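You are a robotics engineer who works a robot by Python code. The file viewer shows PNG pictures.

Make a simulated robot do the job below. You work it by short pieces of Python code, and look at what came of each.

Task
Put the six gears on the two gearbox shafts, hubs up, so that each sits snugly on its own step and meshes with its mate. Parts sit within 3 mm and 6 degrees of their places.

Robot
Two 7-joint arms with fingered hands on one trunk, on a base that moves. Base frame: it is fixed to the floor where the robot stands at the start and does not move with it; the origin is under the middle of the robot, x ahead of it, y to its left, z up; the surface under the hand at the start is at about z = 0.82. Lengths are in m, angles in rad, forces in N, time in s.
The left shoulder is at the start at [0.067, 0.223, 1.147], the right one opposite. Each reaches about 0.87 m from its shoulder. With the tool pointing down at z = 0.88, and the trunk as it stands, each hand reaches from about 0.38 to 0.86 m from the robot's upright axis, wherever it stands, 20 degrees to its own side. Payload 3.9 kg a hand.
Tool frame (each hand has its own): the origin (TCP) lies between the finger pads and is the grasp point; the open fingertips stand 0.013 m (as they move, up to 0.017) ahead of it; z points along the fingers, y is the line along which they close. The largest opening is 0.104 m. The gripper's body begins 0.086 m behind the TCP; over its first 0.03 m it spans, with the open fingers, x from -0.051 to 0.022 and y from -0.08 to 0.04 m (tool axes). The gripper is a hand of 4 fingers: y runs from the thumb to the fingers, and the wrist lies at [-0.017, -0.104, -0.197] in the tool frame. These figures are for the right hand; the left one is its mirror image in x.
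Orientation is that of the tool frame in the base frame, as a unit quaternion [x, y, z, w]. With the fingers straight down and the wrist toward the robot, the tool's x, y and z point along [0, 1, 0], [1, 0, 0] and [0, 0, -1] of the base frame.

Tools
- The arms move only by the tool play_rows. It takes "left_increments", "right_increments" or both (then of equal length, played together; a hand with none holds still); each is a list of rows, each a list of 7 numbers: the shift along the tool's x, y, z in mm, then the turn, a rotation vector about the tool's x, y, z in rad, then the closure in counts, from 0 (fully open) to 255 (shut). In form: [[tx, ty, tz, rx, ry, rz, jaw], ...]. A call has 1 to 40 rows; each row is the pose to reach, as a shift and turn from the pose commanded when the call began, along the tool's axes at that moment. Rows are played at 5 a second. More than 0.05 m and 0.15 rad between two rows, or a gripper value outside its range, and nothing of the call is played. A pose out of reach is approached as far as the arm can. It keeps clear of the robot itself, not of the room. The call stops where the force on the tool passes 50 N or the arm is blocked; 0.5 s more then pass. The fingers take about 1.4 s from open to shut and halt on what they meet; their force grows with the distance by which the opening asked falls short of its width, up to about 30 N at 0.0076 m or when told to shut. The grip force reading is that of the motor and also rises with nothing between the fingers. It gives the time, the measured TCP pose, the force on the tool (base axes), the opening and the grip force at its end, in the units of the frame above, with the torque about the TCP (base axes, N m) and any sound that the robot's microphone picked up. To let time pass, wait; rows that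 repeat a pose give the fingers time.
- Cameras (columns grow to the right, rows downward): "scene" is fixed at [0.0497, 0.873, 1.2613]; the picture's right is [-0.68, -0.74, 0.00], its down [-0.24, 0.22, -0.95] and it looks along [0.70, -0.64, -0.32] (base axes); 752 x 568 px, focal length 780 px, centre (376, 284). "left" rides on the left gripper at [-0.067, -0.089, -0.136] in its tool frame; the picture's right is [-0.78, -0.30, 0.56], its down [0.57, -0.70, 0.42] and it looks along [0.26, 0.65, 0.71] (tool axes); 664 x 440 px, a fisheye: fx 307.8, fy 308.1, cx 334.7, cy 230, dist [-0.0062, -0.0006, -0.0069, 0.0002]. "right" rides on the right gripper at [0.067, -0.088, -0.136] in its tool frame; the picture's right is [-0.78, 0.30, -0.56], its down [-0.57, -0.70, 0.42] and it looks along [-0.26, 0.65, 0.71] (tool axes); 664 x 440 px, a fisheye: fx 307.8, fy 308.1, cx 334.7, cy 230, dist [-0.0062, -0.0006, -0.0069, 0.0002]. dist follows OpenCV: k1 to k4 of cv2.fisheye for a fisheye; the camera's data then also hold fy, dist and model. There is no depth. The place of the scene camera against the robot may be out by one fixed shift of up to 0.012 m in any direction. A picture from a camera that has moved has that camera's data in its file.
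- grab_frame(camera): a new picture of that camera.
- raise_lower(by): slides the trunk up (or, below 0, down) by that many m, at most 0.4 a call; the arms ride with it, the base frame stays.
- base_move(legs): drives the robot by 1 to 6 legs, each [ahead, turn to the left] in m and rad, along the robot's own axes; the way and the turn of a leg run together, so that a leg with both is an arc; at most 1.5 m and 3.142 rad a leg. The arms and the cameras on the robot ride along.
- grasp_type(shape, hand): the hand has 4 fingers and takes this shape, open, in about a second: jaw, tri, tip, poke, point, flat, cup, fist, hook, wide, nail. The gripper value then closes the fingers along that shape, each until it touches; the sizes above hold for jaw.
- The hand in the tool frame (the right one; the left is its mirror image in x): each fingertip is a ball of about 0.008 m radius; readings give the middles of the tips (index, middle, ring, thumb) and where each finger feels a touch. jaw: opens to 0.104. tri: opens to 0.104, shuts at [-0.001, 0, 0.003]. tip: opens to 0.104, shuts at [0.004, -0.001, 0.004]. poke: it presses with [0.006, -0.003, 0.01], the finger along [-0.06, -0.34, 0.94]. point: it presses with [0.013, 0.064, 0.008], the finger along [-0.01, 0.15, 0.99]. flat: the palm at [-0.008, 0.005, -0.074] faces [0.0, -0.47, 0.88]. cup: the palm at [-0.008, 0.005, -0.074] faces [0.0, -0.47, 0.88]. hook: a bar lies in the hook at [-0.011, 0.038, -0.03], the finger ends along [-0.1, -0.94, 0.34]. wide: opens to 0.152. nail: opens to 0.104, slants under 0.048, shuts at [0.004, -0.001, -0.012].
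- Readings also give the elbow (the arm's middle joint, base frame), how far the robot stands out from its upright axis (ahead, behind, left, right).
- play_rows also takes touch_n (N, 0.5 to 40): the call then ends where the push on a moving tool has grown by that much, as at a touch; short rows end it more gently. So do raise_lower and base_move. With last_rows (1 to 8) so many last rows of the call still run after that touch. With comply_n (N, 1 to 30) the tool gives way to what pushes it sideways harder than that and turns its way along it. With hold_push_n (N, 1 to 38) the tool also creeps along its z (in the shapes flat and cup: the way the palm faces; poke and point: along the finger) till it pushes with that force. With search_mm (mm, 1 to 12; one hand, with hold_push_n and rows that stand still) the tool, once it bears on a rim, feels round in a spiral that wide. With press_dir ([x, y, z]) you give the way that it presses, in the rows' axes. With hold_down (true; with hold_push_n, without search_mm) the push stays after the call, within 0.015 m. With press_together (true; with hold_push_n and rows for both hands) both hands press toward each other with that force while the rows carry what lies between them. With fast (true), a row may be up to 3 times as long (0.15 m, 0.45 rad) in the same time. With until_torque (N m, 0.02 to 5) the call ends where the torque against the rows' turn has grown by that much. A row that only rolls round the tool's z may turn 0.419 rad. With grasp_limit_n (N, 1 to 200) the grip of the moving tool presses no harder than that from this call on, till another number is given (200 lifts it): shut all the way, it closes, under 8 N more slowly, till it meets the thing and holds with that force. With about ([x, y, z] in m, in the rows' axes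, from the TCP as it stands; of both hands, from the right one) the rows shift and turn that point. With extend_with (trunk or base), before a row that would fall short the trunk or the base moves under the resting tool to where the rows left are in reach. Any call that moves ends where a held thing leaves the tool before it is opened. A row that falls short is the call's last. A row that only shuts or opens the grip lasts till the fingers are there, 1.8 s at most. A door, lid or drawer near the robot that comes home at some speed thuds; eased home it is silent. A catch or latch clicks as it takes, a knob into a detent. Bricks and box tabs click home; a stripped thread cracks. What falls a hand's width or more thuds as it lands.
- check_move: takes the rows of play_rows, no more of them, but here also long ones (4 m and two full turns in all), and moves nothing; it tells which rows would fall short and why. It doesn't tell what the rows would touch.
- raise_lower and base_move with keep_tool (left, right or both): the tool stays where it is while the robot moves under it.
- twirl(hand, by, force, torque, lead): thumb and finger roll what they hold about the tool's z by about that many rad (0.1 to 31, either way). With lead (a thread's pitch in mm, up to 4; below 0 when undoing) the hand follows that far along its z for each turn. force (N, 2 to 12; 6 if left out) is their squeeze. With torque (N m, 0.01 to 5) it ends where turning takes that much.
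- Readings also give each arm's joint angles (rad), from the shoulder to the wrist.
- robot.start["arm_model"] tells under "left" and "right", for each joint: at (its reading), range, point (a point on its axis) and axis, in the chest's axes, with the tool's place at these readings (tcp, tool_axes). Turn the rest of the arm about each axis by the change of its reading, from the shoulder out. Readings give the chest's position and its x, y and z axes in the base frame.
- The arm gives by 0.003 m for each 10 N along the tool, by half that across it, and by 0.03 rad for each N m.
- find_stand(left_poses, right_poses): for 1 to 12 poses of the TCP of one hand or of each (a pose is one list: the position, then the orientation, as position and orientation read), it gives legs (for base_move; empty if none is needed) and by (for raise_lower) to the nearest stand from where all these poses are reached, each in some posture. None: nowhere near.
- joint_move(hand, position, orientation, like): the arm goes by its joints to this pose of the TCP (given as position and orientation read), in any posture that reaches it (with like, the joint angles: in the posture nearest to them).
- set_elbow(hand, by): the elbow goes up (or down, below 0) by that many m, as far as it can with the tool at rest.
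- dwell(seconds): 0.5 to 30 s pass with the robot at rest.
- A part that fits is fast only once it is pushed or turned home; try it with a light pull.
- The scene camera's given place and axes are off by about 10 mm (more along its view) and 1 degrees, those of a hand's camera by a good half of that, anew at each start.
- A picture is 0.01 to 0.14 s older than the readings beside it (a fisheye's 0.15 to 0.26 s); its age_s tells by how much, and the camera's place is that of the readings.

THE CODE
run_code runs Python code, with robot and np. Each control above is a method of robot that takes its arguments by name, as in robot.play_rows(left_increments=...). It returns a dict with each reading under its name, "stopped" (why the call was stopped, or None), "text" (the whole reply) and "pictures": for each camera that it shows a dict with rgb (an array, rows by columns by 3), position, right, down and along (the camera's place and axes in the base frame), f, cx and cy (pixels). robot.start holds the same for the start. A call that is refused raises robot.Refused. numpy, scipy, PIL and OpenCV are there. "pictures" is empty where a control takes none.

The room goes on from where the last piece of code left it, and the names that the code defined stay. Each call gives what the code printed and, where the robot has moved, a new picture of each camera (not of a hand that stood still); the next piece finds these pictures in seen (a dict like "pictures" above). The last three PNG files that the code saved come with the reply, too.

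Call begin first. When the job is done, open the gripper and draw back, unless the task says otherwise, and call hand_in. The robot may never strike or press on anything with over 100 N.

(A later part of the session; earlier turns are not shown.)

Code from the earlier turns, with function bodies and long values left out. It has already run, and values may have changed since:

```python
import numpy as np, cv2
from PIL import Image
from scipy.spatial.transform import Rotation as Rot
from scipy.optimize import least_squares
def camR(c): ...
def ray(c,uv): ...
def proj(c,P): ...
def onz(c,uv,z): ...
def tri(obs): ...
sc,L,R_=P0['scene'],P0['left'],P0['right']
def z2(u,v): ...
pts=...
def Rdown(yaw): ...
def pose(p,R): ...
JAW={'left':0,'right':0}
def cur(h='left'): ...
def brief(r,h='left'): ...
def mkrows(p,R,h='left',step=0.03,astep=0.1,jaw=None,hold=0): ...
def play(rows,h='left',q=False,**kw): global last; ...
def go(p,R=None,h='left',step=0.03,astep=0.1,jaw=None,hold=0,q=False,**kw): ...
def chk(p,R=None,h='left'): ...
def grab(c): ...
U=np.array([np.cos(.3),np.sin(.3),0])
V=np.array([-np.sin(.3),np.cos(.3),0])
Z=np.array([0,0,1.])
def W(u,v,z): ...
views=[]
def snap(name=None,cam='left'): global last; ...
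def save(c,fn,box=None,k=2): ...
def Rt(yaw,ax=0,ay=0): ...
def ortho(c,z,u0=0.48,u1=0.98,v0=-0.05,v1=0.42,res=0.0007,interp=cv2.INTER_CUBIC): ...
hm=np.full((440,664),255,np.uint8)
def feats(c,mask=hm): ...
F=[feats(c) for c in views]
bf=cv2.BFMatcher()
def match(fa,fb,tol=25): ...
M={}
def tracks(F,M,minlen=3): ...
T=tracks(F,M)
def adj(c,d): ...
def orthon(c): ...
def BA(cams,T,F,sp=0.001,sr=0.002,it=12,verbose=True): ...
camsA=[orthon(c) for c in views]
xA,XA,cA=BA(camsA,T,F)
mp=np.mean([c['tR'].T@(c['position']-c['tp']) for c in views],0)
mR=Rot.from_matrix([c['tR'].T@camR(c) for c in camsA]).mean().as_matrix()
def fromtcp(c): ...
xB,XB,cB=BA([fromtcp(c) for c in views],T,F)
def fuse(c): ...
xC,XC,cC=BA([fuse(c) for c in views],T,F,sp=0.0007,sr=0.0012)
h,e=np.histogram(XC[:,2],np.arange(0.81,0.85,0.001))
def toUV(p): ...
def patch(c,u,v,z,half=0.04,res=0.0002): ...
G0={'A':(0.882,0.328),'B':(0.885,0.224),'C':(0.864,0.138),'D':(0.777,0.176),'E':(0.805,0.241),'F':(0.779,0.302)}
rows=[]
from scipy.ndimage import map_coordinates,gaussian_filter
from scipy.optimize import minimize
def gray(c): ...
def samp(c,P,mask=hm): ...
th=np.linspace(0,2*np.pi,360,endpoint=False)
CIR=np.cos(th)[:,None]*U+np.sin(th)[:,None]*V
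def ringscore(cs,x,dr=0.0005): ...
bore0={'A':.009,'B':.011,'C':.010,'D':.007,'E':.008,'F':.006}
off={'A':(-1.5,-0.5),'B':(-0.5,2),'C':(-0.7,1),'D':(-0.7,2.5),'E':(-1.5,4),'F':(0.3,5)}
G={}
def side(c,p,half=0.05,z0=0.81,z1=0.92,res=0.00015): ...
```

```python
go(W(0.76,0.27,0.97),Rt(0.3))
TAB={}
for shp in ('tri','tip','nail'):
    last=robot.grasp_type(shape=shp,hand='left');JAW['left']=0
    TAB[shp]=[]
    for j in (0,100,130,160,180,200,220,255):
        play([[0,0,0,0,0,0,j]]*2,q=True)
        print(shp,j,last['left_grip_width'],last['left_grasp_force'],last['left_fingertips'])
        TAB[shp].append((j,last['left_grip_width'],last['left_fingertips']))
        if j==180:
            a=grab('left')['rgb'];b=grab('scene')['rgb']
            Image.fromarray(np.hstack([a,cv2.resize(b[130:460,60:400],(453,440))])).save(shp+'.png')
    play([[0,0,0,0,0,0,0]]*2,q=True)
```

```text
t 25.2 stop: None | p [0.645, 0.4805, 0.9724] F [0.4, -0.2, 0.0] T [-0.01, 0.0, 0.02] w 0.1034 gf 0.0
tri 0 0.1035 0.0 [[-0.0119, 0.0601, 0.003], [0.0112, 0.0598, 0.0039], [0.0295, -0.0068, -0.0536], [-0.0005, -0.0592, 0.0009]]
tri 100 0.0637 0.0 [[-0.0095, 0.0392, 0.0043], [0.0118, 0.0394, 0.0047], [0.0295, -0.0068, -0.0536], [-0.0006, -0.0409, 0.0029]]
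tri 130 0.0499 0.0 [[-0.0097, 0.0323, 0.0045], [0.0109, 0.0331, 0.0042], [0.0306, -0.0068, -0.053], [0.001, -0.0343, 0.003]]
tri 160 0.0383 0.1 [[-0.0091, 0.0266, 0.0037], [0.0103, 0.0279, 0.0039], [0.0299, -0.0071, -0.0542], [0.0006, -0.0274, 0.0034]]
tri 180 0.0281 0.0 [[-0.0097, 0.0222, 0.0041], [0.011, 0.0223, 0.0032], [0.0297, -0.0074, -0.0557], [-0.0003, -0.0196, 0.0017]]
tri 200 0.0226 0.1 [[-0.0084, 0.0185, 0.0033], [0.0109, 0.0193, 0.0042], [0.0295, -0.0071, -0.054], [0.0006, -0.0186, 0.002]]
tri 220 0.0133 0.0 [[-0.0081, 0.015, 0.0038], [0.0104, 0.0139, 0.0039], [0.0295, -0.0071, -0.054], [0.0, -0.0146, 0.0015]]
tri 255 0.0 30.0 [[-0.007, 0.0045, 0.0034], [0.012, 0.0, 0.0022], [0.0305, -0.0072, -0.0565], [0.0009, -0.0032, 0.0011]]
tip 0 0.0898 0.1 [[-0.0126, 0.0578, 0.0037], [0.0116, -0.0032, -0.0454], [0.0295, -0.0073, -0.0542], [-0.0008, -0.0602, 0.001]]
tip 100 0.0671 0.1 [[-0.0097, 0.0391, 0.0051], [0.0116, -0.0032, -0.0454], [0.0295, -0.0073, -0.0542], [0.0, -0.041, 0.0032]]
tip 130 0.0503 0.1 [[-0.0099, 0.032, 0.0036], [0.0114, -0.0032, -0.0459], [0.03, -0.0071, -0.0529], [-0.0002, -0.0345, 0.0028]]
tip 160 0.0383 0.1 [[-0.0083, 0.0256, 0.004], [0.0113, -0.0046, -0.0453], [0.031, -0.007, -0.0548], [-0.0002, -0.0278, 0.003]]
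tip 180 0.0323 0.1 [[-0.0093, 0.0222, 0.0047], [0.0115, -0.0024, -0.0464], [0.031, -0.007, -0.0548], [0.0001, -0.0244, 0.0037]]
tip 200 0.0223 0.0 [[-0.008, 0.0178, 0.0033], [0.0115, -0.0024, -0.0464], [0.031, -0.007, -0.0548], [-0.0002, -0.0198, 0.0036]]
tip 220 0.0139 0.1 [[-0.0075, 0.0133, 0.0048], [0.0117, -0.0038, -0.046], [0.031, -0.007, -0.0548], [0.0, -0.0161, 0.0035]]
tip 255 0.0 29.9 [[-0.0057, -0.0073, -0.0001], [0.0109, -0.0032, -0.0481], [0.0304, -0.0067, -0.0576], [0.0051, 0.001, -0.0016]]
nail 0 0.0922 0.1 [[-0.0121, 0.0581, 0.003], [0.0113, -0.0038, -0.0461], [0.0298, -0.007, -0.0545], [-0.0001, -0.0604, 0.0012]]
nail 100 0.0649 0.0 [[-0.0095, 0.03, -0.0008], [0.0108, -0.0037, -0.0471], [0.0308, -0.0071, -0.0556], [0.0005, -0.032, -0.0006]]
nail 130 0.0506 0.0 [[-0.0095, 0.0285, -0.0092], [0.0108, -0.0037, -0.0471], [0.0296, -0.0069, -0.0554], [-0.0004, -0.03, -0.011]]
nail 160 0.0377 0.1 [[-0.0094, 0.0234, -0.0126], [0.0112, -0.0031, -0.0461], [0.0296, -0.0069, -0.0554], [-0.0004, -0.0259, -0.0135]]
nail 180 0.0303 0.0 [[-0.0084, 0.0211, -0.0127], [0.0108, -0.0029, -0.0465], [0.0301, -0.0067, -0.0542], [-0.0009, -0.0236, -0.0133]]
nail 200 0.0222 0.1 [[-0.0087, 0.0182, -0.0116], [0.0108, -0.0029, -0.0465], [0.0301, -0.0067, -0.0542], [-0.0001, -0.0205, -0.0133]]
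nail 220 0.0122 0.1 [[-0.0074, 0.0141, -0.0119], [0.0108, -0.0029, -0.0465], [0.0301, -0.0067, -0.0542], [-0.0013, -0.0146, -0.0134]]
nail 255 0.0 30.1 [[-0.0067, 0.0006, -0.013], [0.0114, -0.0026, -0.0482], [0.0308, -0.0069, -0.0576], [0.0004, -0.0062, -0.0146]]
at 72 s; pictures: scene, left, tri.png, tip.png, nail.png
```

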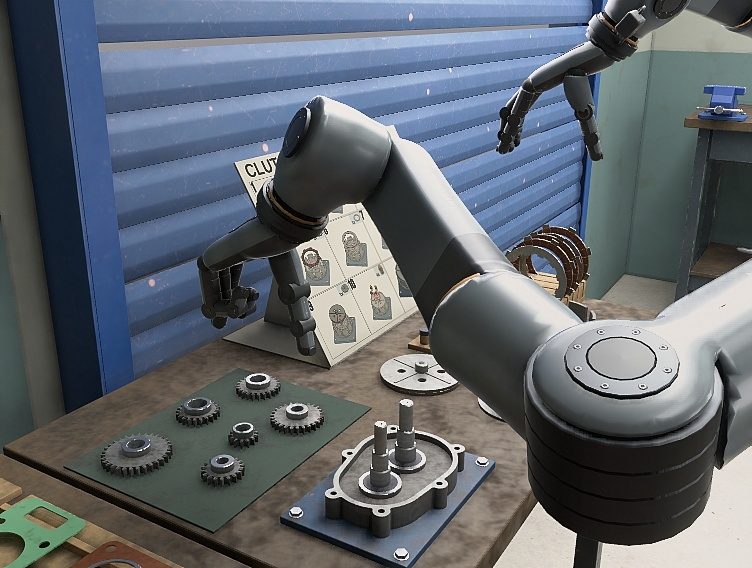

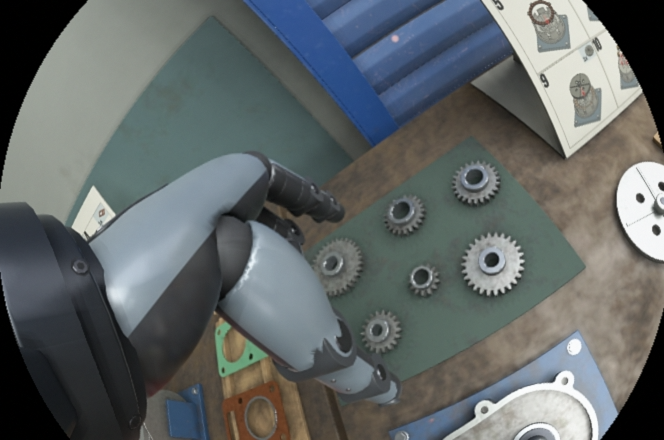

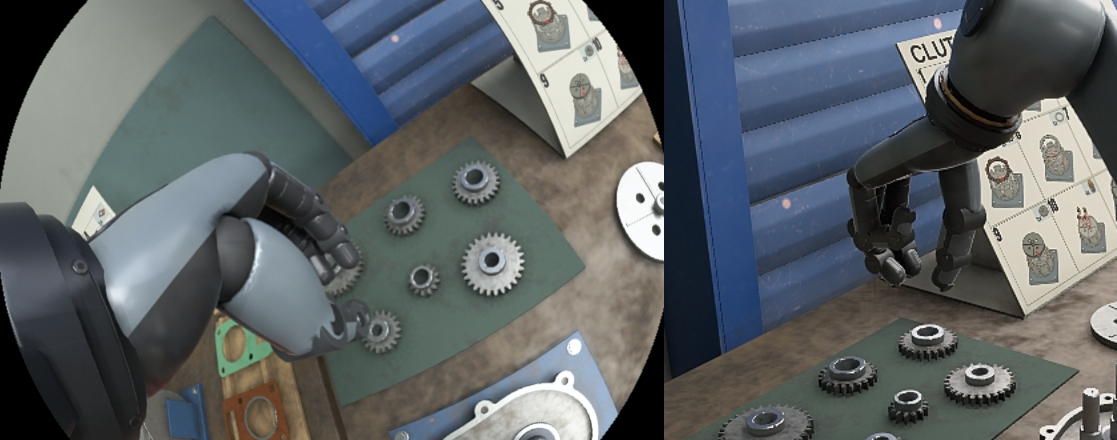

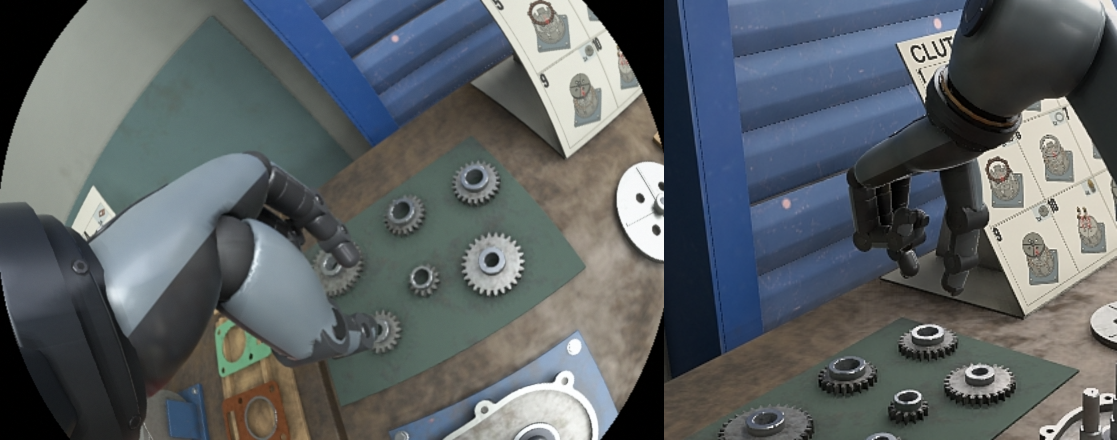

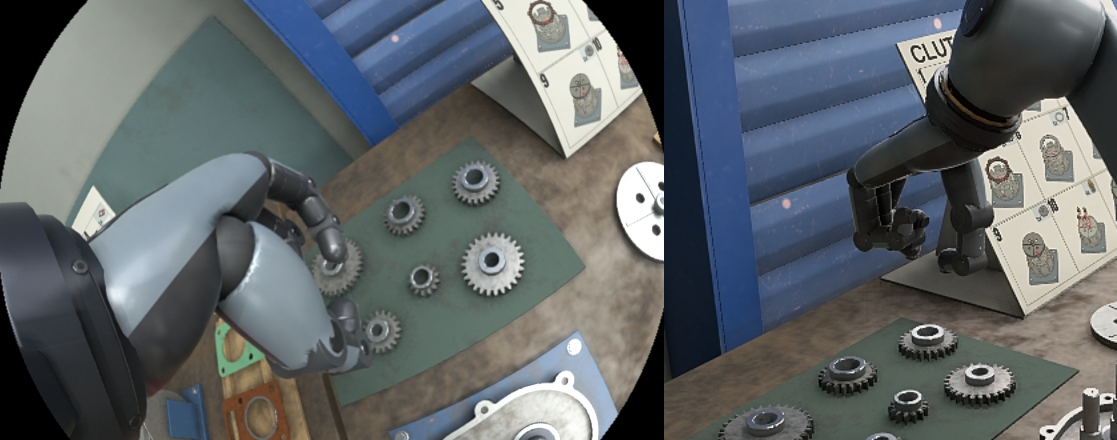

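```python
last=robot.grasp_type(shape='tri',hand='left');JAW['left']=0
def fitring(cs,x0,sign=1,dr=0.0005,fix=None):
    x0=np.array(x0,float)*1000
    o=minimize(lambda x:-sign*ringscore(cs,x/1000,dr),x0,method='Nelder-Mead',options=dict(initial_simplex=np.vstack([x0,x0+np.eye(4)*0.7]),xatol=0.02,fatol=1e-4))
    return o.x/1000,-o.fun
cs=[cC[i] for i in (0,6,7,8,9)]
print('bearing1',fitring(cs,[0.6135,0.2725,0.835,0.020],-1));print('bearing2',fitring(cs,[0.6135,0.223,0.835,0.021],-1))
# shaft-top centres picked in the rectified patches
def p2px(c,u,v,z,half,res,x,y): return proj(c,W(u+half-y*res,v+half-x*res,z))[0]
tops={'S1':[(0,106,205),(7,105,204),(8,104,204),(9,108,202)],'S2':[(0,273,209),(7,271,209),(8,273,208),(9,274,206)]}
S={}
for k,l in tops.items():
    p,e=tri([(cC[i],p2px(cC[i],0.615,0.245,0.908,0.06,0.0003,x,y)) for i,x,y in l]);S[k]=toUV(p)[0];print(k,S[k],e)
obs=[(W(*G[k][:3]),pts[k][0][1]) for k in G]+[(W(*S[k]),pts[k][0][1]) for k in S]
scn=orthon(sc);scn['cam']='scene'
def rs(d): 
    c=adj(scn,d);return np.r_[np.concatenate([(proj(c,p)[0]-(np.array(uv)-1/3))/0.5 for p,uv in obs]),d[:3]/0.01,d[3:]/0.017]
o=least_squares(rs,np.zeros(6));print(o.x,o.fun.round(1));dsc=o.x;scC=adj(scn,dsc)
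ims=[]
for k in S:
    im=side(scC,W(*S[k]),0.03,0.82,0.92,0.000125).copy()
    for z in np.arange(0.83,0.92,0.01):
        y=int((0.92-z)/0.000125);cv2.line(im,(0,y),(60,y),(255,0,0),1);cv2.putText(im,'%.2f'%z,(0,y-2),0,0.5,(255,255,0))
    for xx_ in range(-20,21,5):
        x=int((0.03+xx_/1000)/0.000125);cv2.line(im,(x,0),(x,30),(255,0,0),1)
    ims.append(im)
Image.fromarray(np.hstack(ims)).save('a.png')
```

```text
bearing1 (array([0.613 , 0.2726, 0.8462, 0.0205]), np.float64(0.31572606607741616))
bearing2 (array([0.6115, 0.2232, 0.8469, 0.0206]), np.float64(0.3862544437015322))
S1 [0.6135 0.273  0.9092] [array([-0.1, -0.4]), array([0. , 0.3]), array([ 0.7, -0.5]), array([-0.1,  0.9])]
S2 [0.612  0.2233 0.91  ] [array([-0. , -0.4]), array([0.1, 0.1]), array([0., 0.]), array([0.1, 0.3])]
[-0.0065 -0.0036 -0.0232 -0.0061  0.0175 -0.0012] [-0.9  0.2  0.2  0.3  0.4  0.4  0.4 -0.3  0.5 -0.6 -0.3 -0.2  0.1  0.7 -0.2 -0.5 -0.7 -0.4 -2.3 -0.4  1.  -0.1]
at 75 s; pictures: scene, a.png
```

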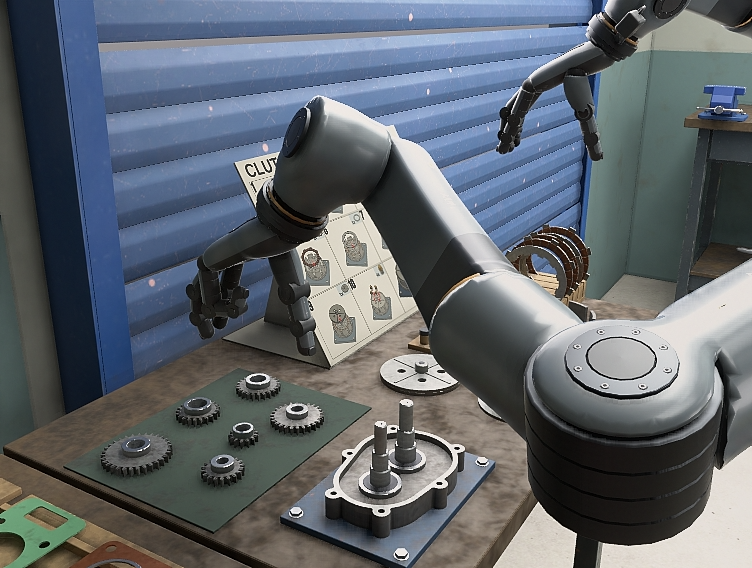

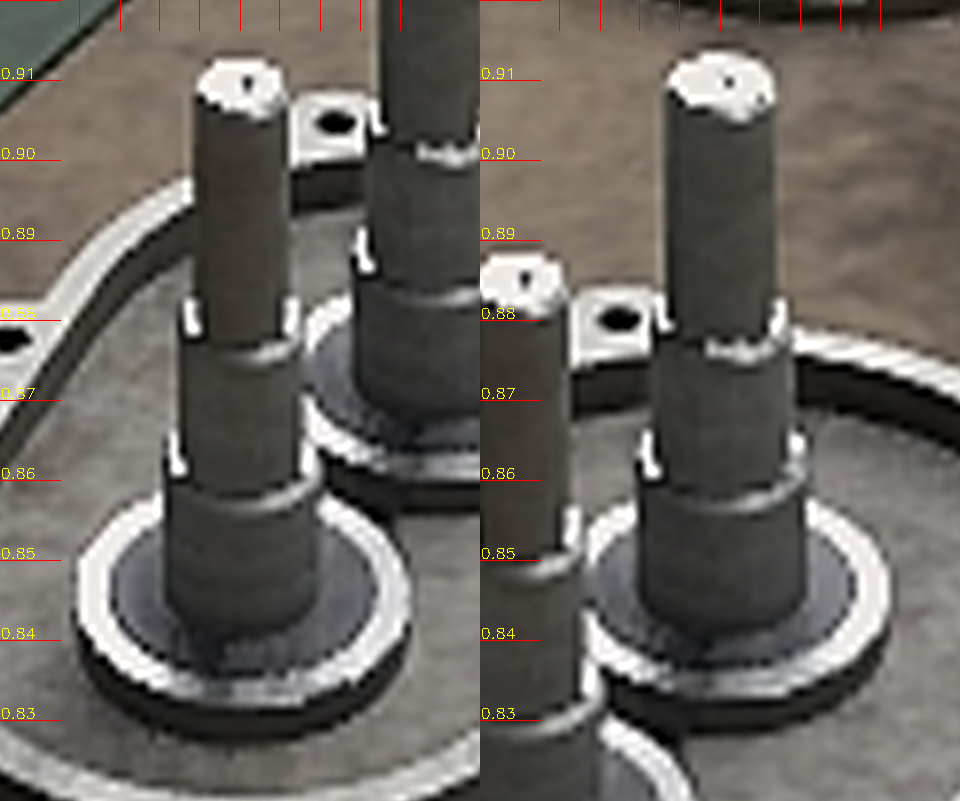

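```python
XU=toUV(XC)
good=[]
for k,t in enumerate(T):
    e=max(np.linalg.norm(proj(cC[i],XC[k])[0]-F[i][1][a]) for i,a in t)
    near=min(np.hypot(*(XU[k,:2]-G[g][:2])) for g in G)
    if e<0.8 and near>0.04 and 0.81<XC[k,2]<0.87: good.append(k)
MAPX=np.array([XC[k] for k in good for i,a in T[k]]);MAPD=np.array([F[i][2][a] for k in good for i,a in T[k]]);MAPI=np.array([k for k in good for _ in T[k]])
print(len(good),len(MAPX))
gb=XU[good];m=np.hypot(gb[:,0]-0.613,gb[:,1]-0.245)<0.085;h,e=np.histogram(gb[m,2],np.arange(0.82,0.87,0.002));print({round(float(a),3):int(b) for a,b in zip(e,h) if b})
hm2=hm.copy();cv2.fillPoly(hm2,[np.array([(290,160),(350,205),(375,255),(385,300),(395,345),(340,375),(250,300)])],0)
mount=xC[:6]
cm0=adj({'position':mp,'right':mR[:,0],'down':mR[:,1],'along':mR[:,2]},mount);MP,MR=cm0['position'],camR(cm0)
def locate(c,verbose=True):
    c0=adj(fuse(c),mount)
    xy,uv,de=feats(c0,hm2)
    pp=proj(c0,MAPX)
    D=np.linalg.norm(uv[:,None]-pp[None],axis=2)<7
    ms=bf.knnMatch(de,MAPD,k=1,mask=D.astype(np.uint8))
    pr_=[(m[0].queryIdx,m[0].trainIdx) for m in ms if m and m[0].distance<230]
    a=uv[[i for i,j in pr_]];X=MAPX[[j for i,j in pr_]]
    d=np.zeros(6)
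    for fs in (2,0.7,0.35):
        w=np.ones(len(a))
        for it in range(3):
            e=np.linalg.norm(proj(adj(c0,d),X)-a,axis=1);w=1/(1+(e/fs)**2)
            d=least_squares(lambda d:np.r_[((proj(adj(c0,d),X)-a)*w[:,None]).ravel()/0.3,d[:3]/0.001,d[3:]/0.002],d,x_scale=0.001).x
    c1=adj(c0,d);e=np.linalg.norm(proj(c1,X)-a,axis=1)
    c1['vR']=camR(c1)@MR.T;c1['vp']=c1['position']-c1['vR']@MP
    if verbose: print('loc: inl',(e<0.7).sum(),'/',len(e),'tcp(vis)',toUV(c1['vp'])[0]*1000,'read',toUV(c['tp'])[0]*1000,'rot(vis)-down',RU(c1['vR']))
    return c1
Ruv=np.array([U,V,Z])
def RU(R): return (Ruv@Rot.from_matrix(R@Rdown(0.3).T).as_rotvec())*1000
def look(name=None): return locate(snap(name))
def rel(du=0,dv=0,dz=0,rot=(0,0,0),step=0.03,astep=0.1,hold=2,jaw=None,q=False,**kw):
    p0,R0=cur()
    return go(p0+W(du,dv,dz),Rot.from_rotvec(Ruv.T@np.array(rot,float)).as_matrix()@R0,step=step,astep=astep,hold=hold,jaw=jaw,q=q,**kw)
go(W(G['B'][0],G['B'][1],0.88),Rt(0.3),jaw=150,hold=3);c=look()
for d in [(0.002,0,0),(0,0.002,0),(-0.002,-0.002,0),(0,0,-0.015)]:
    rel(*d,hold=3,q=True);print(d,end=' ');c=look()
print(last['left_fingertips'],last['left_elbow'],last['left_joint angles'])
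save(c,'a.png',(230,160,480,400),4)
```

```text
560 2296
{0.82: 2, 0.836: 1, 0.838: 2, 0.84: 48, 0.842: 41, 0.844: 6, 0.846: 1, 0.848: 15, 0.85: 8, 0.854: 1, 0.868: 1}
t 78.9 stop: None | p [0.7783, 0.4791, 0.8801] F [-0.3, 0.6, -0.2] T [-0.02, 0.05, 0.0] w 0.0418 gf 0.0
loc: inl 34 / 51 tcp(vis) [886.398  227.5008 880.3748] read [885.1221 227.6983 880.1   ] rot(vis)-down [ 1.929  -2.2316 -1.9528]
(0.002, 0, 0) loc: inl 38 / 48 tcp(vis) [887.7357 227.668  879.4637] read [888.4177 228.8771 880.4   ] rot(vis)-down [ 1.3913 -1.1124 -2.1163]
(0, 0.002, 0) loc: inl 33 / 45 tcp(vis) [887.5152 230.2281 879.5641] read [887.1097 229.3863 880.2   ] rot(vis)-down [ 2.0743 -2.7615 -1.3131]
(-0.002, -0.002, 0) loc: inl 39 / 51 tcp(vis) [885.8259 227.5803 879.562 ] read [886.63  228.174 879.4  ] rot(vis)-down [ 1.5872 -1.9314 -1.9518]
(0, 0, -0.015) loc: inl 35 / 45 tcp(vis) [885.8328 227.7981 865.029 ] read [884.2465 227.2365 866.1   ] rot(vis)-down [ 2.6497 -2.0508 -1.2789]
[[-0.0095, 0.0291, 0.0041], [0.0112, 0.0291, 0.0041], [0.0299, -0.0069, -0.0541], [0.0002, -0.0303, 0.0032]] [0.3231, 0.491, 1.0389] [0.88, 0.763, -0.808, 1.358, 0.724, -1.084, 0.705]
at 83 s; pictures: scene, left, a.png
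```

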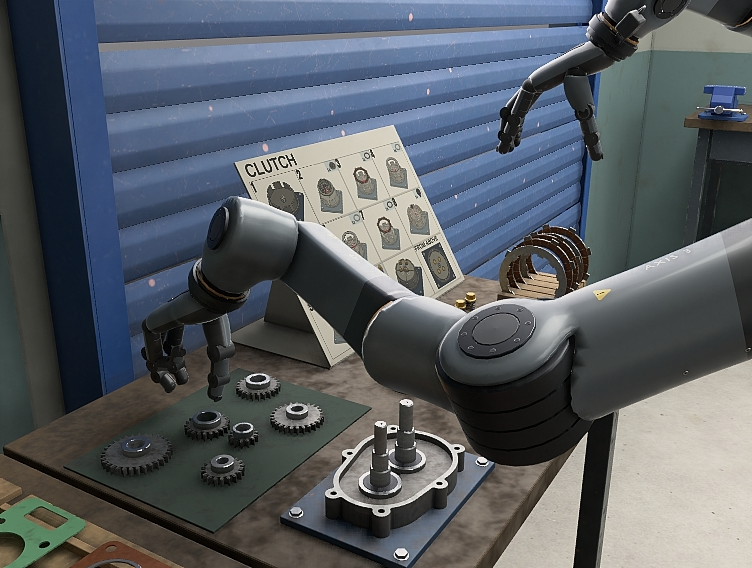

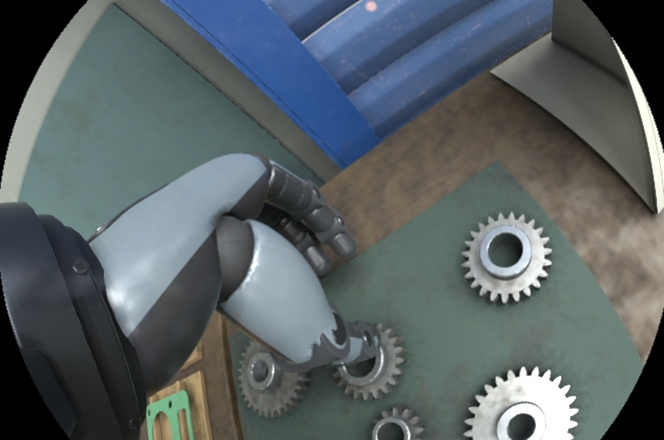

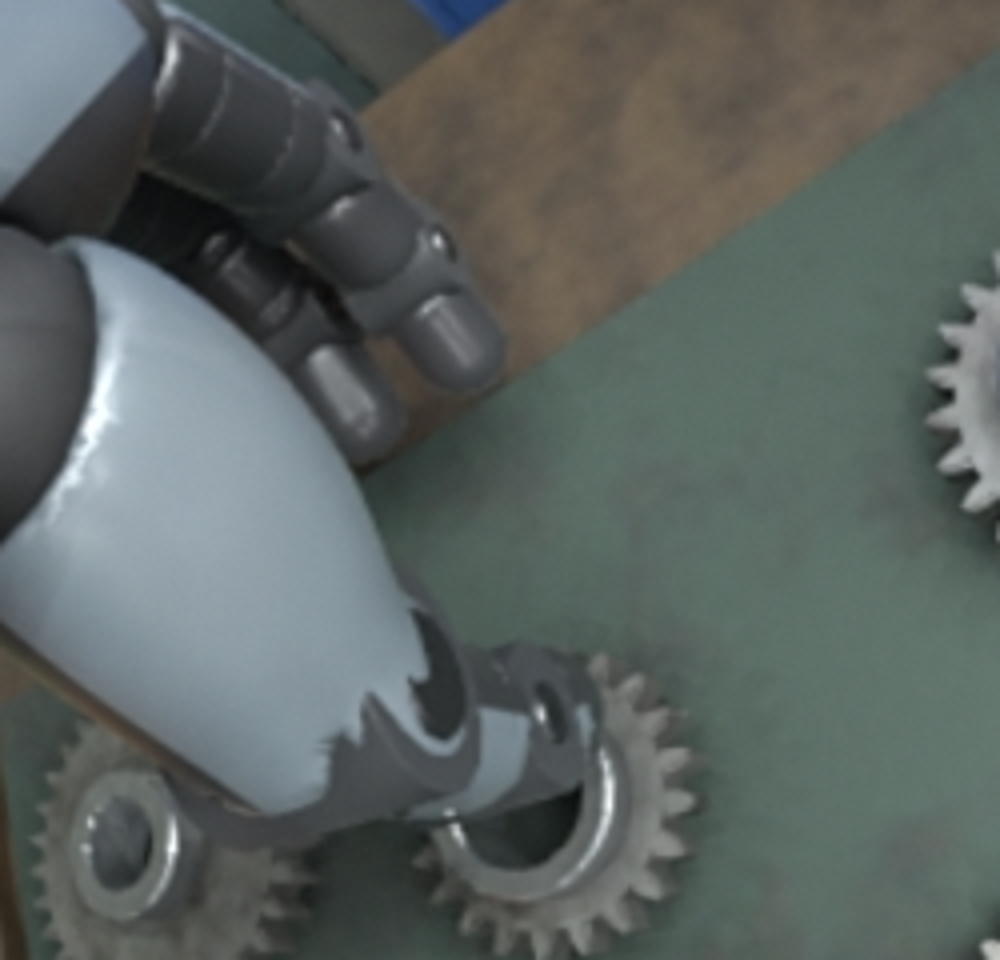

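```python
print(last['text'])
print(len(views))
ims=[]
for v in views[-5:]:
    im=v['rgb'].copy();c0=adj(fuse(v),mount)
    for k in G:
        for p in proj(c0,W(*G[k][:3])+CIR[::20]*G[k][3]): cv2.circle(im,tuple(map(int,p.round())),1,(255,0,0),-1)
    ims.append(im[180:440,200:600])
ims.append(np.zeros_like(ims[0]))
Image.fromarray(np.vstack([np.hstack(ims[:3]),np.hstack(ims[3:])])).save('a.png')
im=cv2.resize(seen['scene']['rgb'][330:500,90:330],None,fx=5,fy=5,interpolation=cv2.INTER_CUBIC)
p0,R0=cur()
for t in last['left_fingertips']:
    p=(proj(scC,p0+R0@np.array(t))[0]-(90,330))*5+2;cv2.circle(im,tuple(map(int,p)),4,(255,0,0),-1)
for k in G:
    for p in proj(scC,W(*G[k][:3])+CIR[::20]*G[k][3]): cv2.circle(im,tuple(map(int,(p-(90,330))*5+2)),2,(255,255,0),-1)
Image.fromarray(im).save('b.png')
```

```text
clock: 82.5
left_position: [0.7776, 0.4784, 0.8661]
left_orientation: [0.594, 0.804, 0.001, 0.0]
left_wrist_force: [-0.6, 0.7, 0.2]
left_mean force: [0.22, -0.22, -0.14]
left_ft_torque: [0.04, 0.0, 0.01]
left_grip_width: 0.0417
left_grasp_force: 0.0
left_shape: tri
left_fingertips: [[-0.0095, 0.0291, 0.0041], [0.0112, 0.0291, 0.0041], [0.0299, -0.0069, -0.0541], [0.0002, -0.0303, 0.0032]]
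left_joint angles: [0.88, 0.763, -0.808, 1.358, 0.724, -1.084, 0.705]
left_elbow: [0.3231, 0.491, 1.0389]
right_position: [0.6188, 0.0353, 1.1073]
right_orientation: [0.594, 0.804, 0.001, 0.0]
right_wrist_force: [0.8, -0.8, -0.1]
right_mean force: [-0.2, 0.18, -0.13]
right_ft_torque: [0.0, 0.01, 0.02]
right_grip_width: 0.1037
right_grasp_force: 0.1
right_shape: jaw
right_fingertips: [[0.0122, 0.0594, 0.0035], [-0.011, 0.0597, 0.004], [-0.0353, 0.0603, -0.0002], [0.0004, -0.0599, 0.0006]]
right_joint angles: [1.501, 1.567, -0.953, 2.185, -1.632, 1.431, -2.119]
right_elbow: [0.472, -0.3498, 1.2541]
left joints allow a turn about the tool's z of: [1.047, -1.396]
trunk travel left (down, up): [-0.6, 0.34]
robot x, y, heading: [0.1362, 0.0422, 0.305]
stands out: [0.803, 0.239, 0.45, 0.541]
chest position: [0.1419, 0.0429, 1.1479]
chest axes: [[0.9556, 0.2945, 0.0], [-0.2945, 0.9556, 0.0001], [0.0001, 0.0, 1.0]]
15
at 83 s; pictures: a.png, b.png
```

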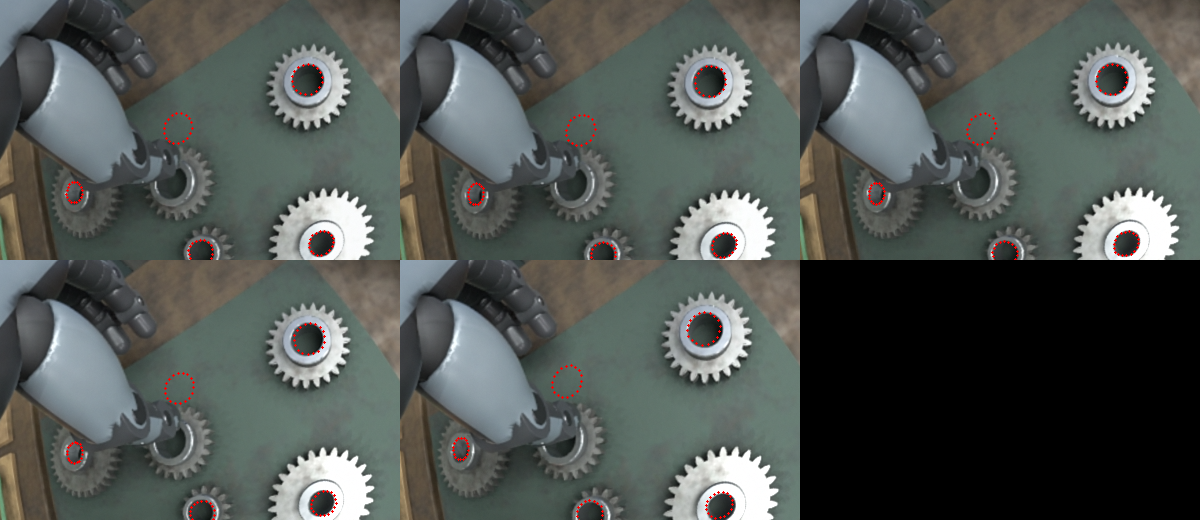

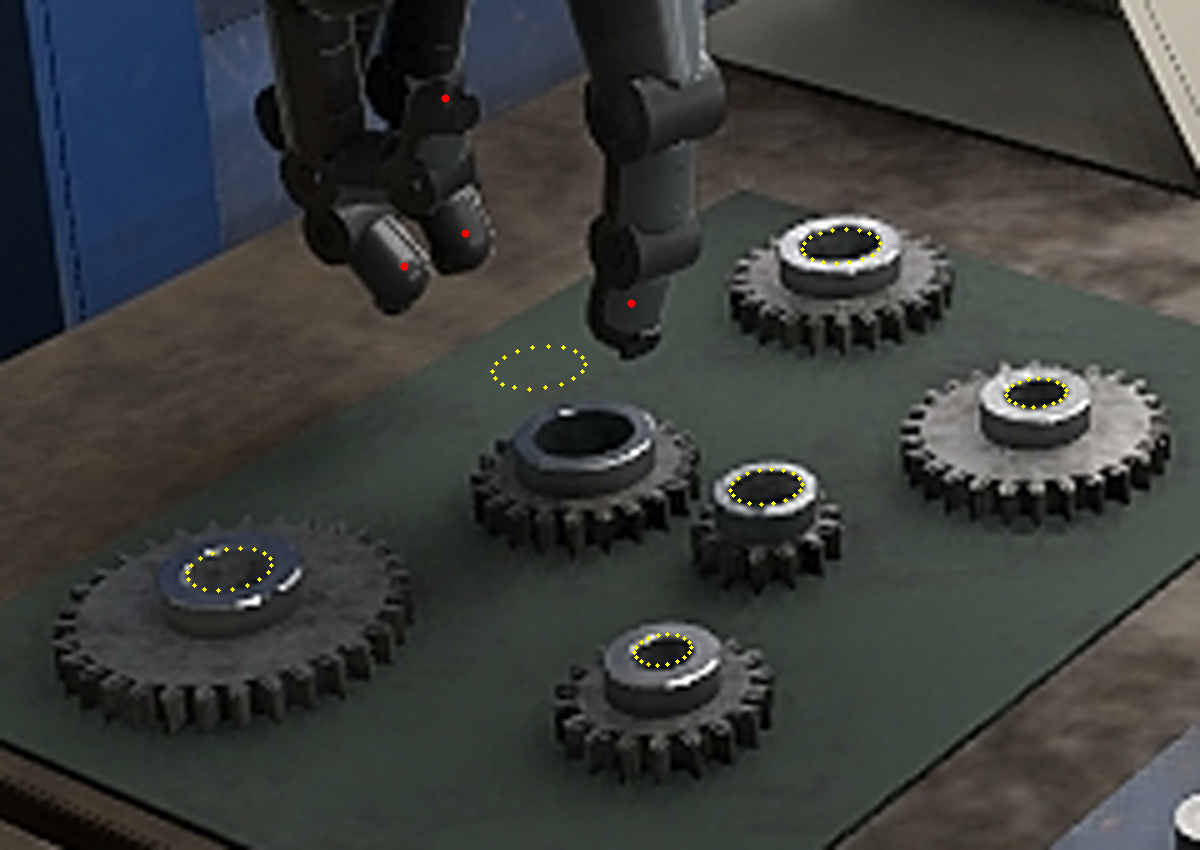

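```python
NT={'A':31,'B':21,'C':23,'D':26,'E':13,'F':18};MOD=0.00225
def fitbore(c,k,uv0,z,rng=0.003,mask=hm):
    best=[]
    r_=G[k][3]
    def sc_(x):
        C=W(x[0],x[1],z);a=samp(c,C+CIR[::3]*(r_+0.0006),mask);b=samp(c,C+CIR[::3]*(r_-0.0006),mask)
        return np.nansum((a-b)/(a+b+20))/120
    for du in np.arange(-rng,rng+1e-6,0.0007):
        for dv in np.arange(-rng,rng+1e-6,0.0007): best.append((sc_((uv0[0]+du,uv0[1]+dv)),uv0[0]+du,uv0[1]+dv))
    x0=np.array(max(best)[1:])*1000
    o=minimize(lambda x:-sc_(x/1000),x0,method='Nelder-Mead',options=dict(initial_simplex=np.vstack([x0,x0+np.eye(2)*0.4]),xatol=0.01,fatol=1e-5))
    return o.x/1000,-o.fun
def overlay(c,k,u,v,zt,ph=None,half=0.045,res=0.00015,hub=None):
    out=[]
    for z,rs_ in ((zt,[G[k][3]]+([hub] if hub else [])),(zt-0.008,[MOD*(NT[k]/2+1)])):
        im=patch(c,u,v,z,half,res).copy();n=half/res
        for r_ in rs_:
            for t in th[::8]: cv2.circle(im,(int(round(n-r_*np.sin(t)/res)),int(round(n-r_*np.cos(t)/res))),1,(255,0,0),-1)
        if ph is not None and z<zt:
            for i in range(NT[k]):
                t=ph+2*np.pi*i/NT[k];r_=MOD*(NT[k]/2+0.6);cv2.circle(im,(int(round(n-r_*np.sin(t)/res)),int(round(n-r_*np.cos(t)/res))),2,(0,255,0),-1)
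        out.append(im)
    return np.hstack(out)
go(W(0.855,0.26,0.90),Rt(0.3),hold=3);c=look()
uvB=toUV(onz(scC,[(90+585/5,330+431/5)],0.8375))[0];print(uvB)
x,s_=fitbore(c,'B',uvB,0.8375);print(x,s_)
for k in 'CDE': print(k,(fitbore(c,k,G[k],0.8375)[0]-G[k][:2])*1000)
G['B'][:2]=x
# hub radii from the first views
HUB={}
for k in G:
    uv=G[k][:2] if k!='B' else (0.88522,0.22605)
    rr=np.arange(0.008,0.02,0.0002);pf=np.nanmean([[np.nanmedian(samp(cc,W(*uv,0.8375)+CIR*r_)) for r_ in rr] for cc in (cC[1],cC[3],cC[5])],0)
    print(k,' '.join('%.1f:%d'%(a*1000,b) for a,b in list(zip(rr,pf))[8:52:2]))
Image.fromarray(overlay(c,'B',*x,0.8375,hub=0.016)).save('a.png')
```

```text
t 83.7 stop: None | p [0.7411, 0.5015, 0.8977] F [0.4, 0.4, -0.2] T [0.0, -0.01, -0.04] w 0.0417 gf 0.0
loc: inl 51 / 57 tcp(vis) [857.1298 260.0476 898.0602] read [856.2033 260.0912 897.7   ] rot(vis)-down [ 2.5966 -2.6683 -1.2883]
[0.8543 0.2448 0.8375]
[0.8546 0.2449] 0.2610515483336782
C [-0.0638  0.2413]
D [ 0.0421 -0.0106]
E [0.0557 0.1505]
code16:34: RuntimeWarning: All-NaN slice encountered
  rr=np.arange(0.008,0.02,0.0002);pf=np.nanmean([[np.nanmedian(samp(cc,W(*uv,0.8375)+CIR*r_)) for r_ in rr] for cc in (cC[1],cC[3],cC[5])],0)
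A 9.6:111 10.0:119 10.4:125 10.8:131 11.2:134 11.6:135 12.0:135 12.4:134 12.8:134 13.2:133 13.6:131 14.0:128 14.4:125 14.8:121 15.2:118 15.6:116 16.0:113 16.4:111 16.8:108 17.2:106 17.6:105 18.0:106
B 9.6:57 10.0:62 10.4:70 10.8:81 11.2:95 11.6:110 12.0:122 12.4:130 12.8:132 13.2:132 13.6:131 14.0:129 14.4:128 14.8:126 15.2:122 15.6:118 16.0:114 16.4:111 16.8:105 17.2:100 17.6:95 18.0:93
C 9.6:81 10.0:103 10.4:133 10.8:160 11.2:178 11.6:185 12.0:186 12.4:186 12.8:186 13.2:185 13.6:184 14.0:181 14.4:176 14.8:169 15.2:159 15.6:153 16.0:145 16.4:143 16.8:140 17.2:137 17.6:134 18.0:131
D 9.6:254 10.0:254 10.4:254 10.8:254 11.2:253 11.6:251 12.0:242 12.4:226 12.8:211 13.2:211 13.6:214 14.0:220 14.4:224 14.8:227 15.2:231 15.6:232 16.0:240 16.4:243 16.8:245 17.2:246 17.6:246 18.0:246
E 9.6:166 10.0:164 10.4:157 10.8:145 11.2:129 11.6:114 12.0:104 12.4:97 12.8:97 13.2:97 13.6:95 14.0:92 14.4:89 14.8:86 15.2:85 15.6:85 16.0:86 16.4:87 16.8:87 17.2:87 17.6:88 18.0:88
F 9.6:131 10.0:131 10.4:129 10.8:126 11.2:121 11.6:117 12.0:113 12.4:111 12.8:110 13.2:105 13.6:106 14.0:107 14.4:110 14.8:114 15.2:115 15.6:117 16.0:116 16.4:116 16.8:116 17.2:114 17.6:112 18.0:111
at 84 s; pictures: scene, left, a.png
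```

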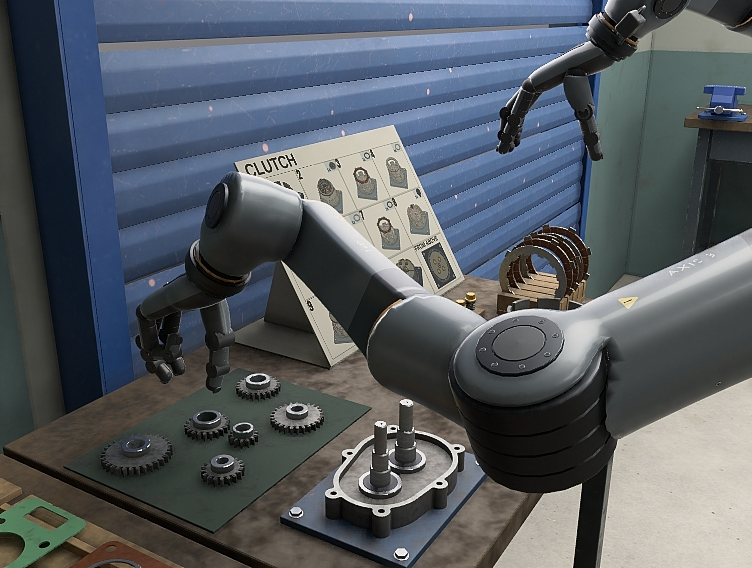

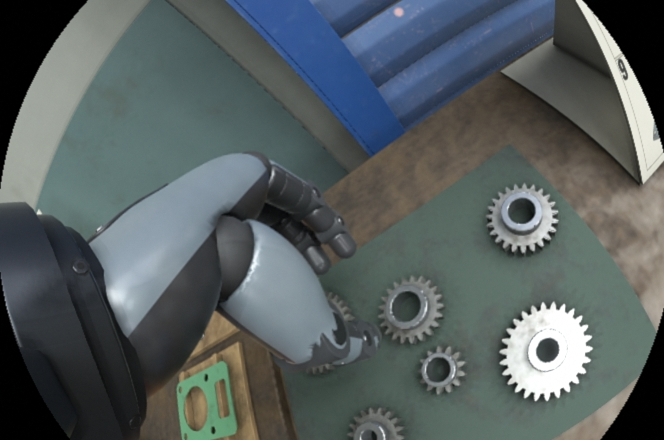

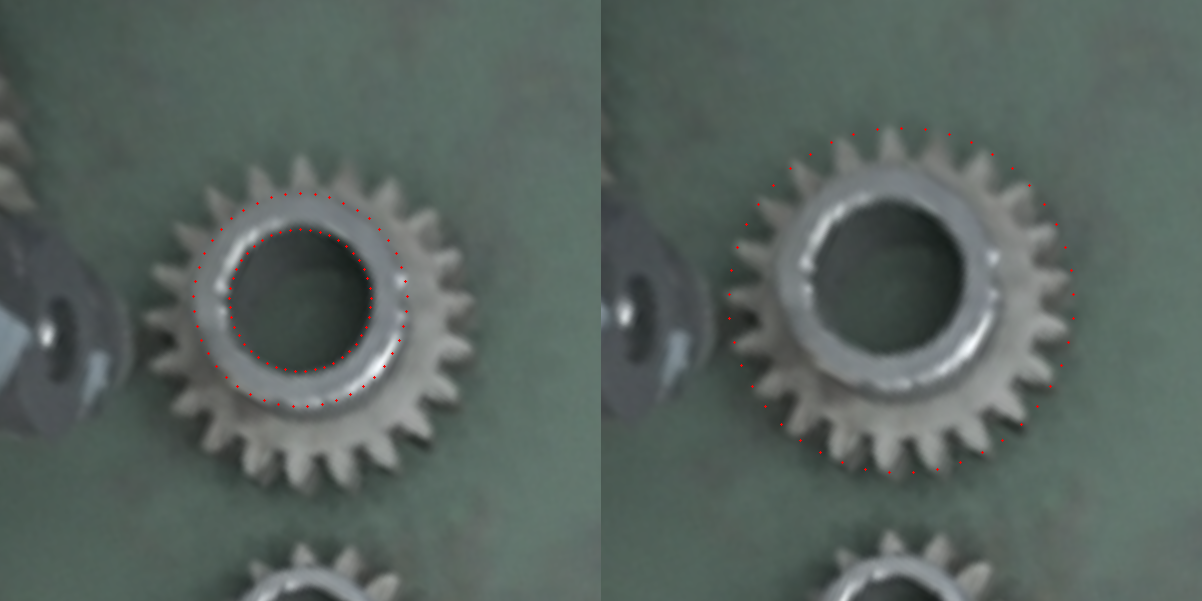

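```python
def servo(tgt,yaw=None,tol=0.0003,n=3,**kw):
    for i in range(n):
        c=locate(snap(),False);e=np.array(tgt)-toUV(c['vp'])[0]
        rot=np.zeros(3) if yaw is None else Ruv@Rot.from_matrix(Rdown(yaw)@c['vR'].T).as_rotvec()
        if np.abs(e).max()<tol and np.abs(rot).max()<0.004: break
        rel(*e,rot=rot,hold=3,q=True,**kw)
        if last['stopped']: print('STOP',last['stopped']);break
    return look()
def down(dist,step=0.001,touch=2,q=False,**kw):
    n=int(round(dist/step));rows=[[0,0,dist*1000*i/n,0,0,0,JAW['left']] for i in range(1,n+1)]
    return play(rows,touch_n=touch,q=q,**kw)
go(W(0.875,0.193,0.87),Rt(0.3),jaw=170,hold=1);rel(0,0,-0.025,hold=3)
c=look()
down(0.02,0.0007,1.5);print(last['text'])
r=robot.dwell(seconds=1);print(r['left_mean force'],r['left_fingertips']);c=look()
for i in range(3):
    rel(0,0,0.0005,hold=5,q=True);print(last['left_mean force']);c=look()
```

```text
t 85.0 stop: None | p [0.7793, 0.4442, 0.8706] F [0.4, -0.2, -0.6] T [-0.01, 0.01, 0.0] w 0.0363 gf 0.1
t 85.8 stop: None | p [0.7778, 0.4427, 0.8466] F [0.3, -1.3, 0.2] T [0.02, 0.02, 0.04] w 0.0362 gf 0.1
loc: inl 36 / 52 tcp(vis) [875.0622 192.8971 844.5838] read [873.8875 193.0718 846.6   ] rot(vis)-down [ 1.431  -2.0854 -1.6383]
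t 89.9 stop: stopped in row 18 (left hand): the force on the tool changed by as much as was asked; the commanded pose now lies on the row's line, as far along as the tool got | p [0.78, 0.4424, 0.8355] F [0.2, 0.6, 0.2] T [-0.02, 0.03, -0.02] w 0.0356 gf 0.1
clock: 89.9
left_position: [0.78, 0.4424, 0.8355]
left_orientation: [0.594, 0.804, 0.001, 0.0]
left_wrist_force: [0.2, 0.6, 0.2]
left_ft_torque: [-0.02, 0.03, -0.02]
left_grip_width: 0.0356
left_grasp_force: 0.1
left_shape: tri
left_fingertips: [[-0.0091, 0.025, 0.0042], [0.0109, 0.0253, 0.0036], [0.0299, -0.0069, -0.0541], [-0.0007, -0.026, 0.0029]]
left_touch: [-, -, -, [-0.0042, -0.0295, 0.0127]]
left_joint angles: [0.857, 0.71, -0.859, 1.372, 0.644, -1.07, 0.794]
left_elbow: [0.3263, 0.4777, 1.0239]
right_position: [0.6189, 0.0353, 1.1072]
right_orientation: [0.594, 0.804, 0.001, 0.0]
right_wrist_force: [0.2, 0.2, 0.9]
right_ft_torque: [-0.01, -0.01, 0.0]
right_grip_width: 0.1037
right_grasp_force: 0.1
right_shape: jaw
right_fingertips: [[0.0122, 0.0594, 0.0035], [-0.011, 0.0597, 0.004], [-0.0353, 0.0603, -0.0002], [0.0004, -0.0599, 0.0006]]
right_joint angles: [1.503, 1.567, -0.953, 2.183, -1.632, 1.433, -2.119]
right_elbow: [0.4722, -0.351, 1.254]
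left joints allow a turn about the tool's z of: [1.222, -1.396]
trunk travel left (down, up): [-0.6, 0.34]
robot x, y, heading: [0.1362, 0.0422, 0.305]
stands out: [0.791, 0.239, 0.439, 0.541]
chest position: [0.1406, 0.0429, 1.1478]
chest axes: [[0.9556, 0.2945, -0.0001], [-0.2945, 0.9556, 0.0001], [0.0001, 0.0, 1.0]]
stopped in row 18 (left hand): the force on the tool changed by as much as was asked; the commanded pose now lies on the row's line, as far along as the tool got
[1.12, 0.26, 1.35] [[-0.0091, 0.025, 0.0042], [0.0109, 0.0253, 0.0036], [0.0299, -0.0069, -0.0541], [-0.0007, -0.026, 0.0029]]
loc: inl 31 / 48 tcp(vis) [875.4323 192.8243 836.1737] read [875.9006 192.1351 835.5   ] rot(vis)-down [ 1.5702 -2.1049 -1.0725]
[0.33, -0.23, 0.46]
loc: inl 31 / 47 tcp(vis) [875.1435 193.7616 835.635 ] read [874.647  194.5117 835.5   ] rot(vis)-down [ 1.538  -2.038  -1.5453]
[-0.14, -0.08, 0.16]
loc: inl 38 / 51 tcp(vis) [875.1398 193.7281 835.977 ] read [874.7425 194.4822 835.5   ] rot(vis)-down [ 1.5672 -2.3209 -1.7762]
[0.01, -0.01, 0.0]
loc: inl 32 / 50 tcp(vis) [875.4016 193.6506 836.8614] read [875.4181 193.9592 837.1   ] rot(vis)-down [ 1.0376 -2.2497 -2.2601]
at 95 s; pictures: scene, left
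```

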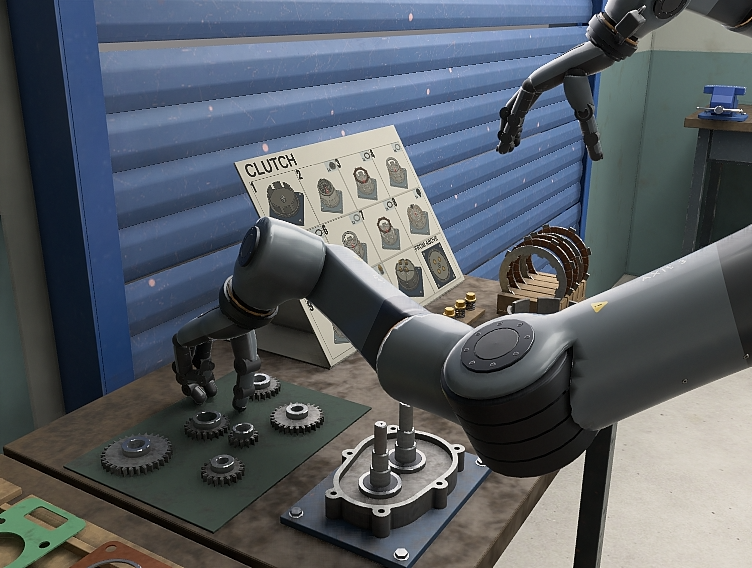

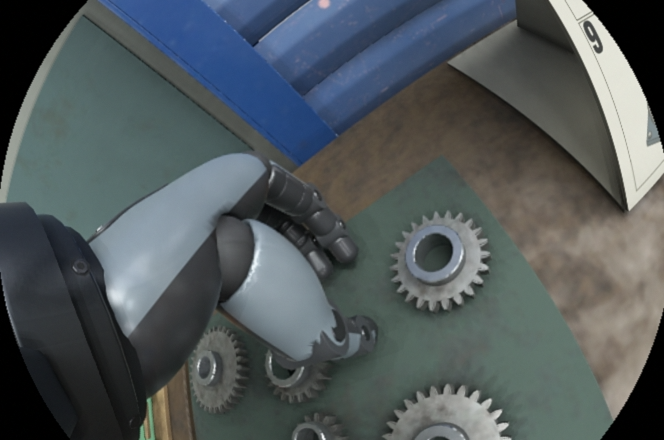

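```python
rel(0,0,0.03,hold=1,jaw=155)
go(W(G['B'][0],G['B'][1],0.868),Rt(0.55),hold=3)
c=servo([G['B'][0],G['B'][1],0.862],0.55)
print('B now',(fitbore(c,'B',G['B'],0.8375,0.002)[0]-G['B'][:2])*1000)
down(0.0168,0.001,2);rel(hold=3);c=look();print(last.get('left_touch'),last['left_mean force'],last['left_fingertips'])
def tipsover(c,box=(250,200,450,400),k=5):
    x0,y0,x1,y1=box;im=cv2.resize(c['rgb'][y0:y1,x0:x1],None,fx=k,fy=k,interpolation=cv2.INTER_CUBIC)
    for t in last['left_fingertips']:
        P=c['vp']+c['vR']@np.array(t);p=(proj(c,P)[0]-(x0,y0))*k+k/2-0.5
        cv2.circle(im,tuple(map(int,p)),int(k*308*0.008/np.linalg.norm(P-c['position'])),(255,0,0),1)
    return im
Image.fromarray(tipsover(c)).save('a.png')
```

```text
t 95.9 stop: None | p [0.7792, 0.4447, 0.8685] F [-0.3, -0.5, 0.7] T [0.0, 0.01, 0.0] w 0.0402 gf 0.1
t 97.2 stop: None | p [0.742, 0.4869, 0.8664] F [-0.3, -0.2, -0.1] T [0.0, -0.01, -0.02] w 0.0403 gf 0.2
loc: inl 37 / 53 tcp(vis) [854.4087 245.3624 862.8537] read [854.5341 245.2203 863.1   ] rot(vis)-down [ -0.2497  -3.7353 248.9628]
B now [ 0.4414 -0.3411]
t 103.6 stop: None | p [0.7444, 0.4876, 0.8468] F [0.5, 0.5, -0.3] T [-0.01, -0.02, 0.01] w 0.0403 gf 0.1
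t 104.5 stop: None | p [0.7444, 0.4874, 0.8468] F [0.8, -0.7, -0.1] T [-0.04, -0.01, 0.0] w 0.0403 gf 0.0
loc: inl 32 / 44 tcp(vis) [855.0798 244.7953 846.3765] read [855.189  245.6458 846.8   ] rot(vis)-down [ -1.5702  -3.2676 248.9438]
None [-0.1, -0.16, -0.16] [[-0.0086, 0.0278, 0.0047], [0.0108, 0.0282, 0.0045], [0.0299, -0.0069, -0.0541], [0.0002, -0.0291, 0.0031]]
at 105 s; pictures: scene, left, a.png
```

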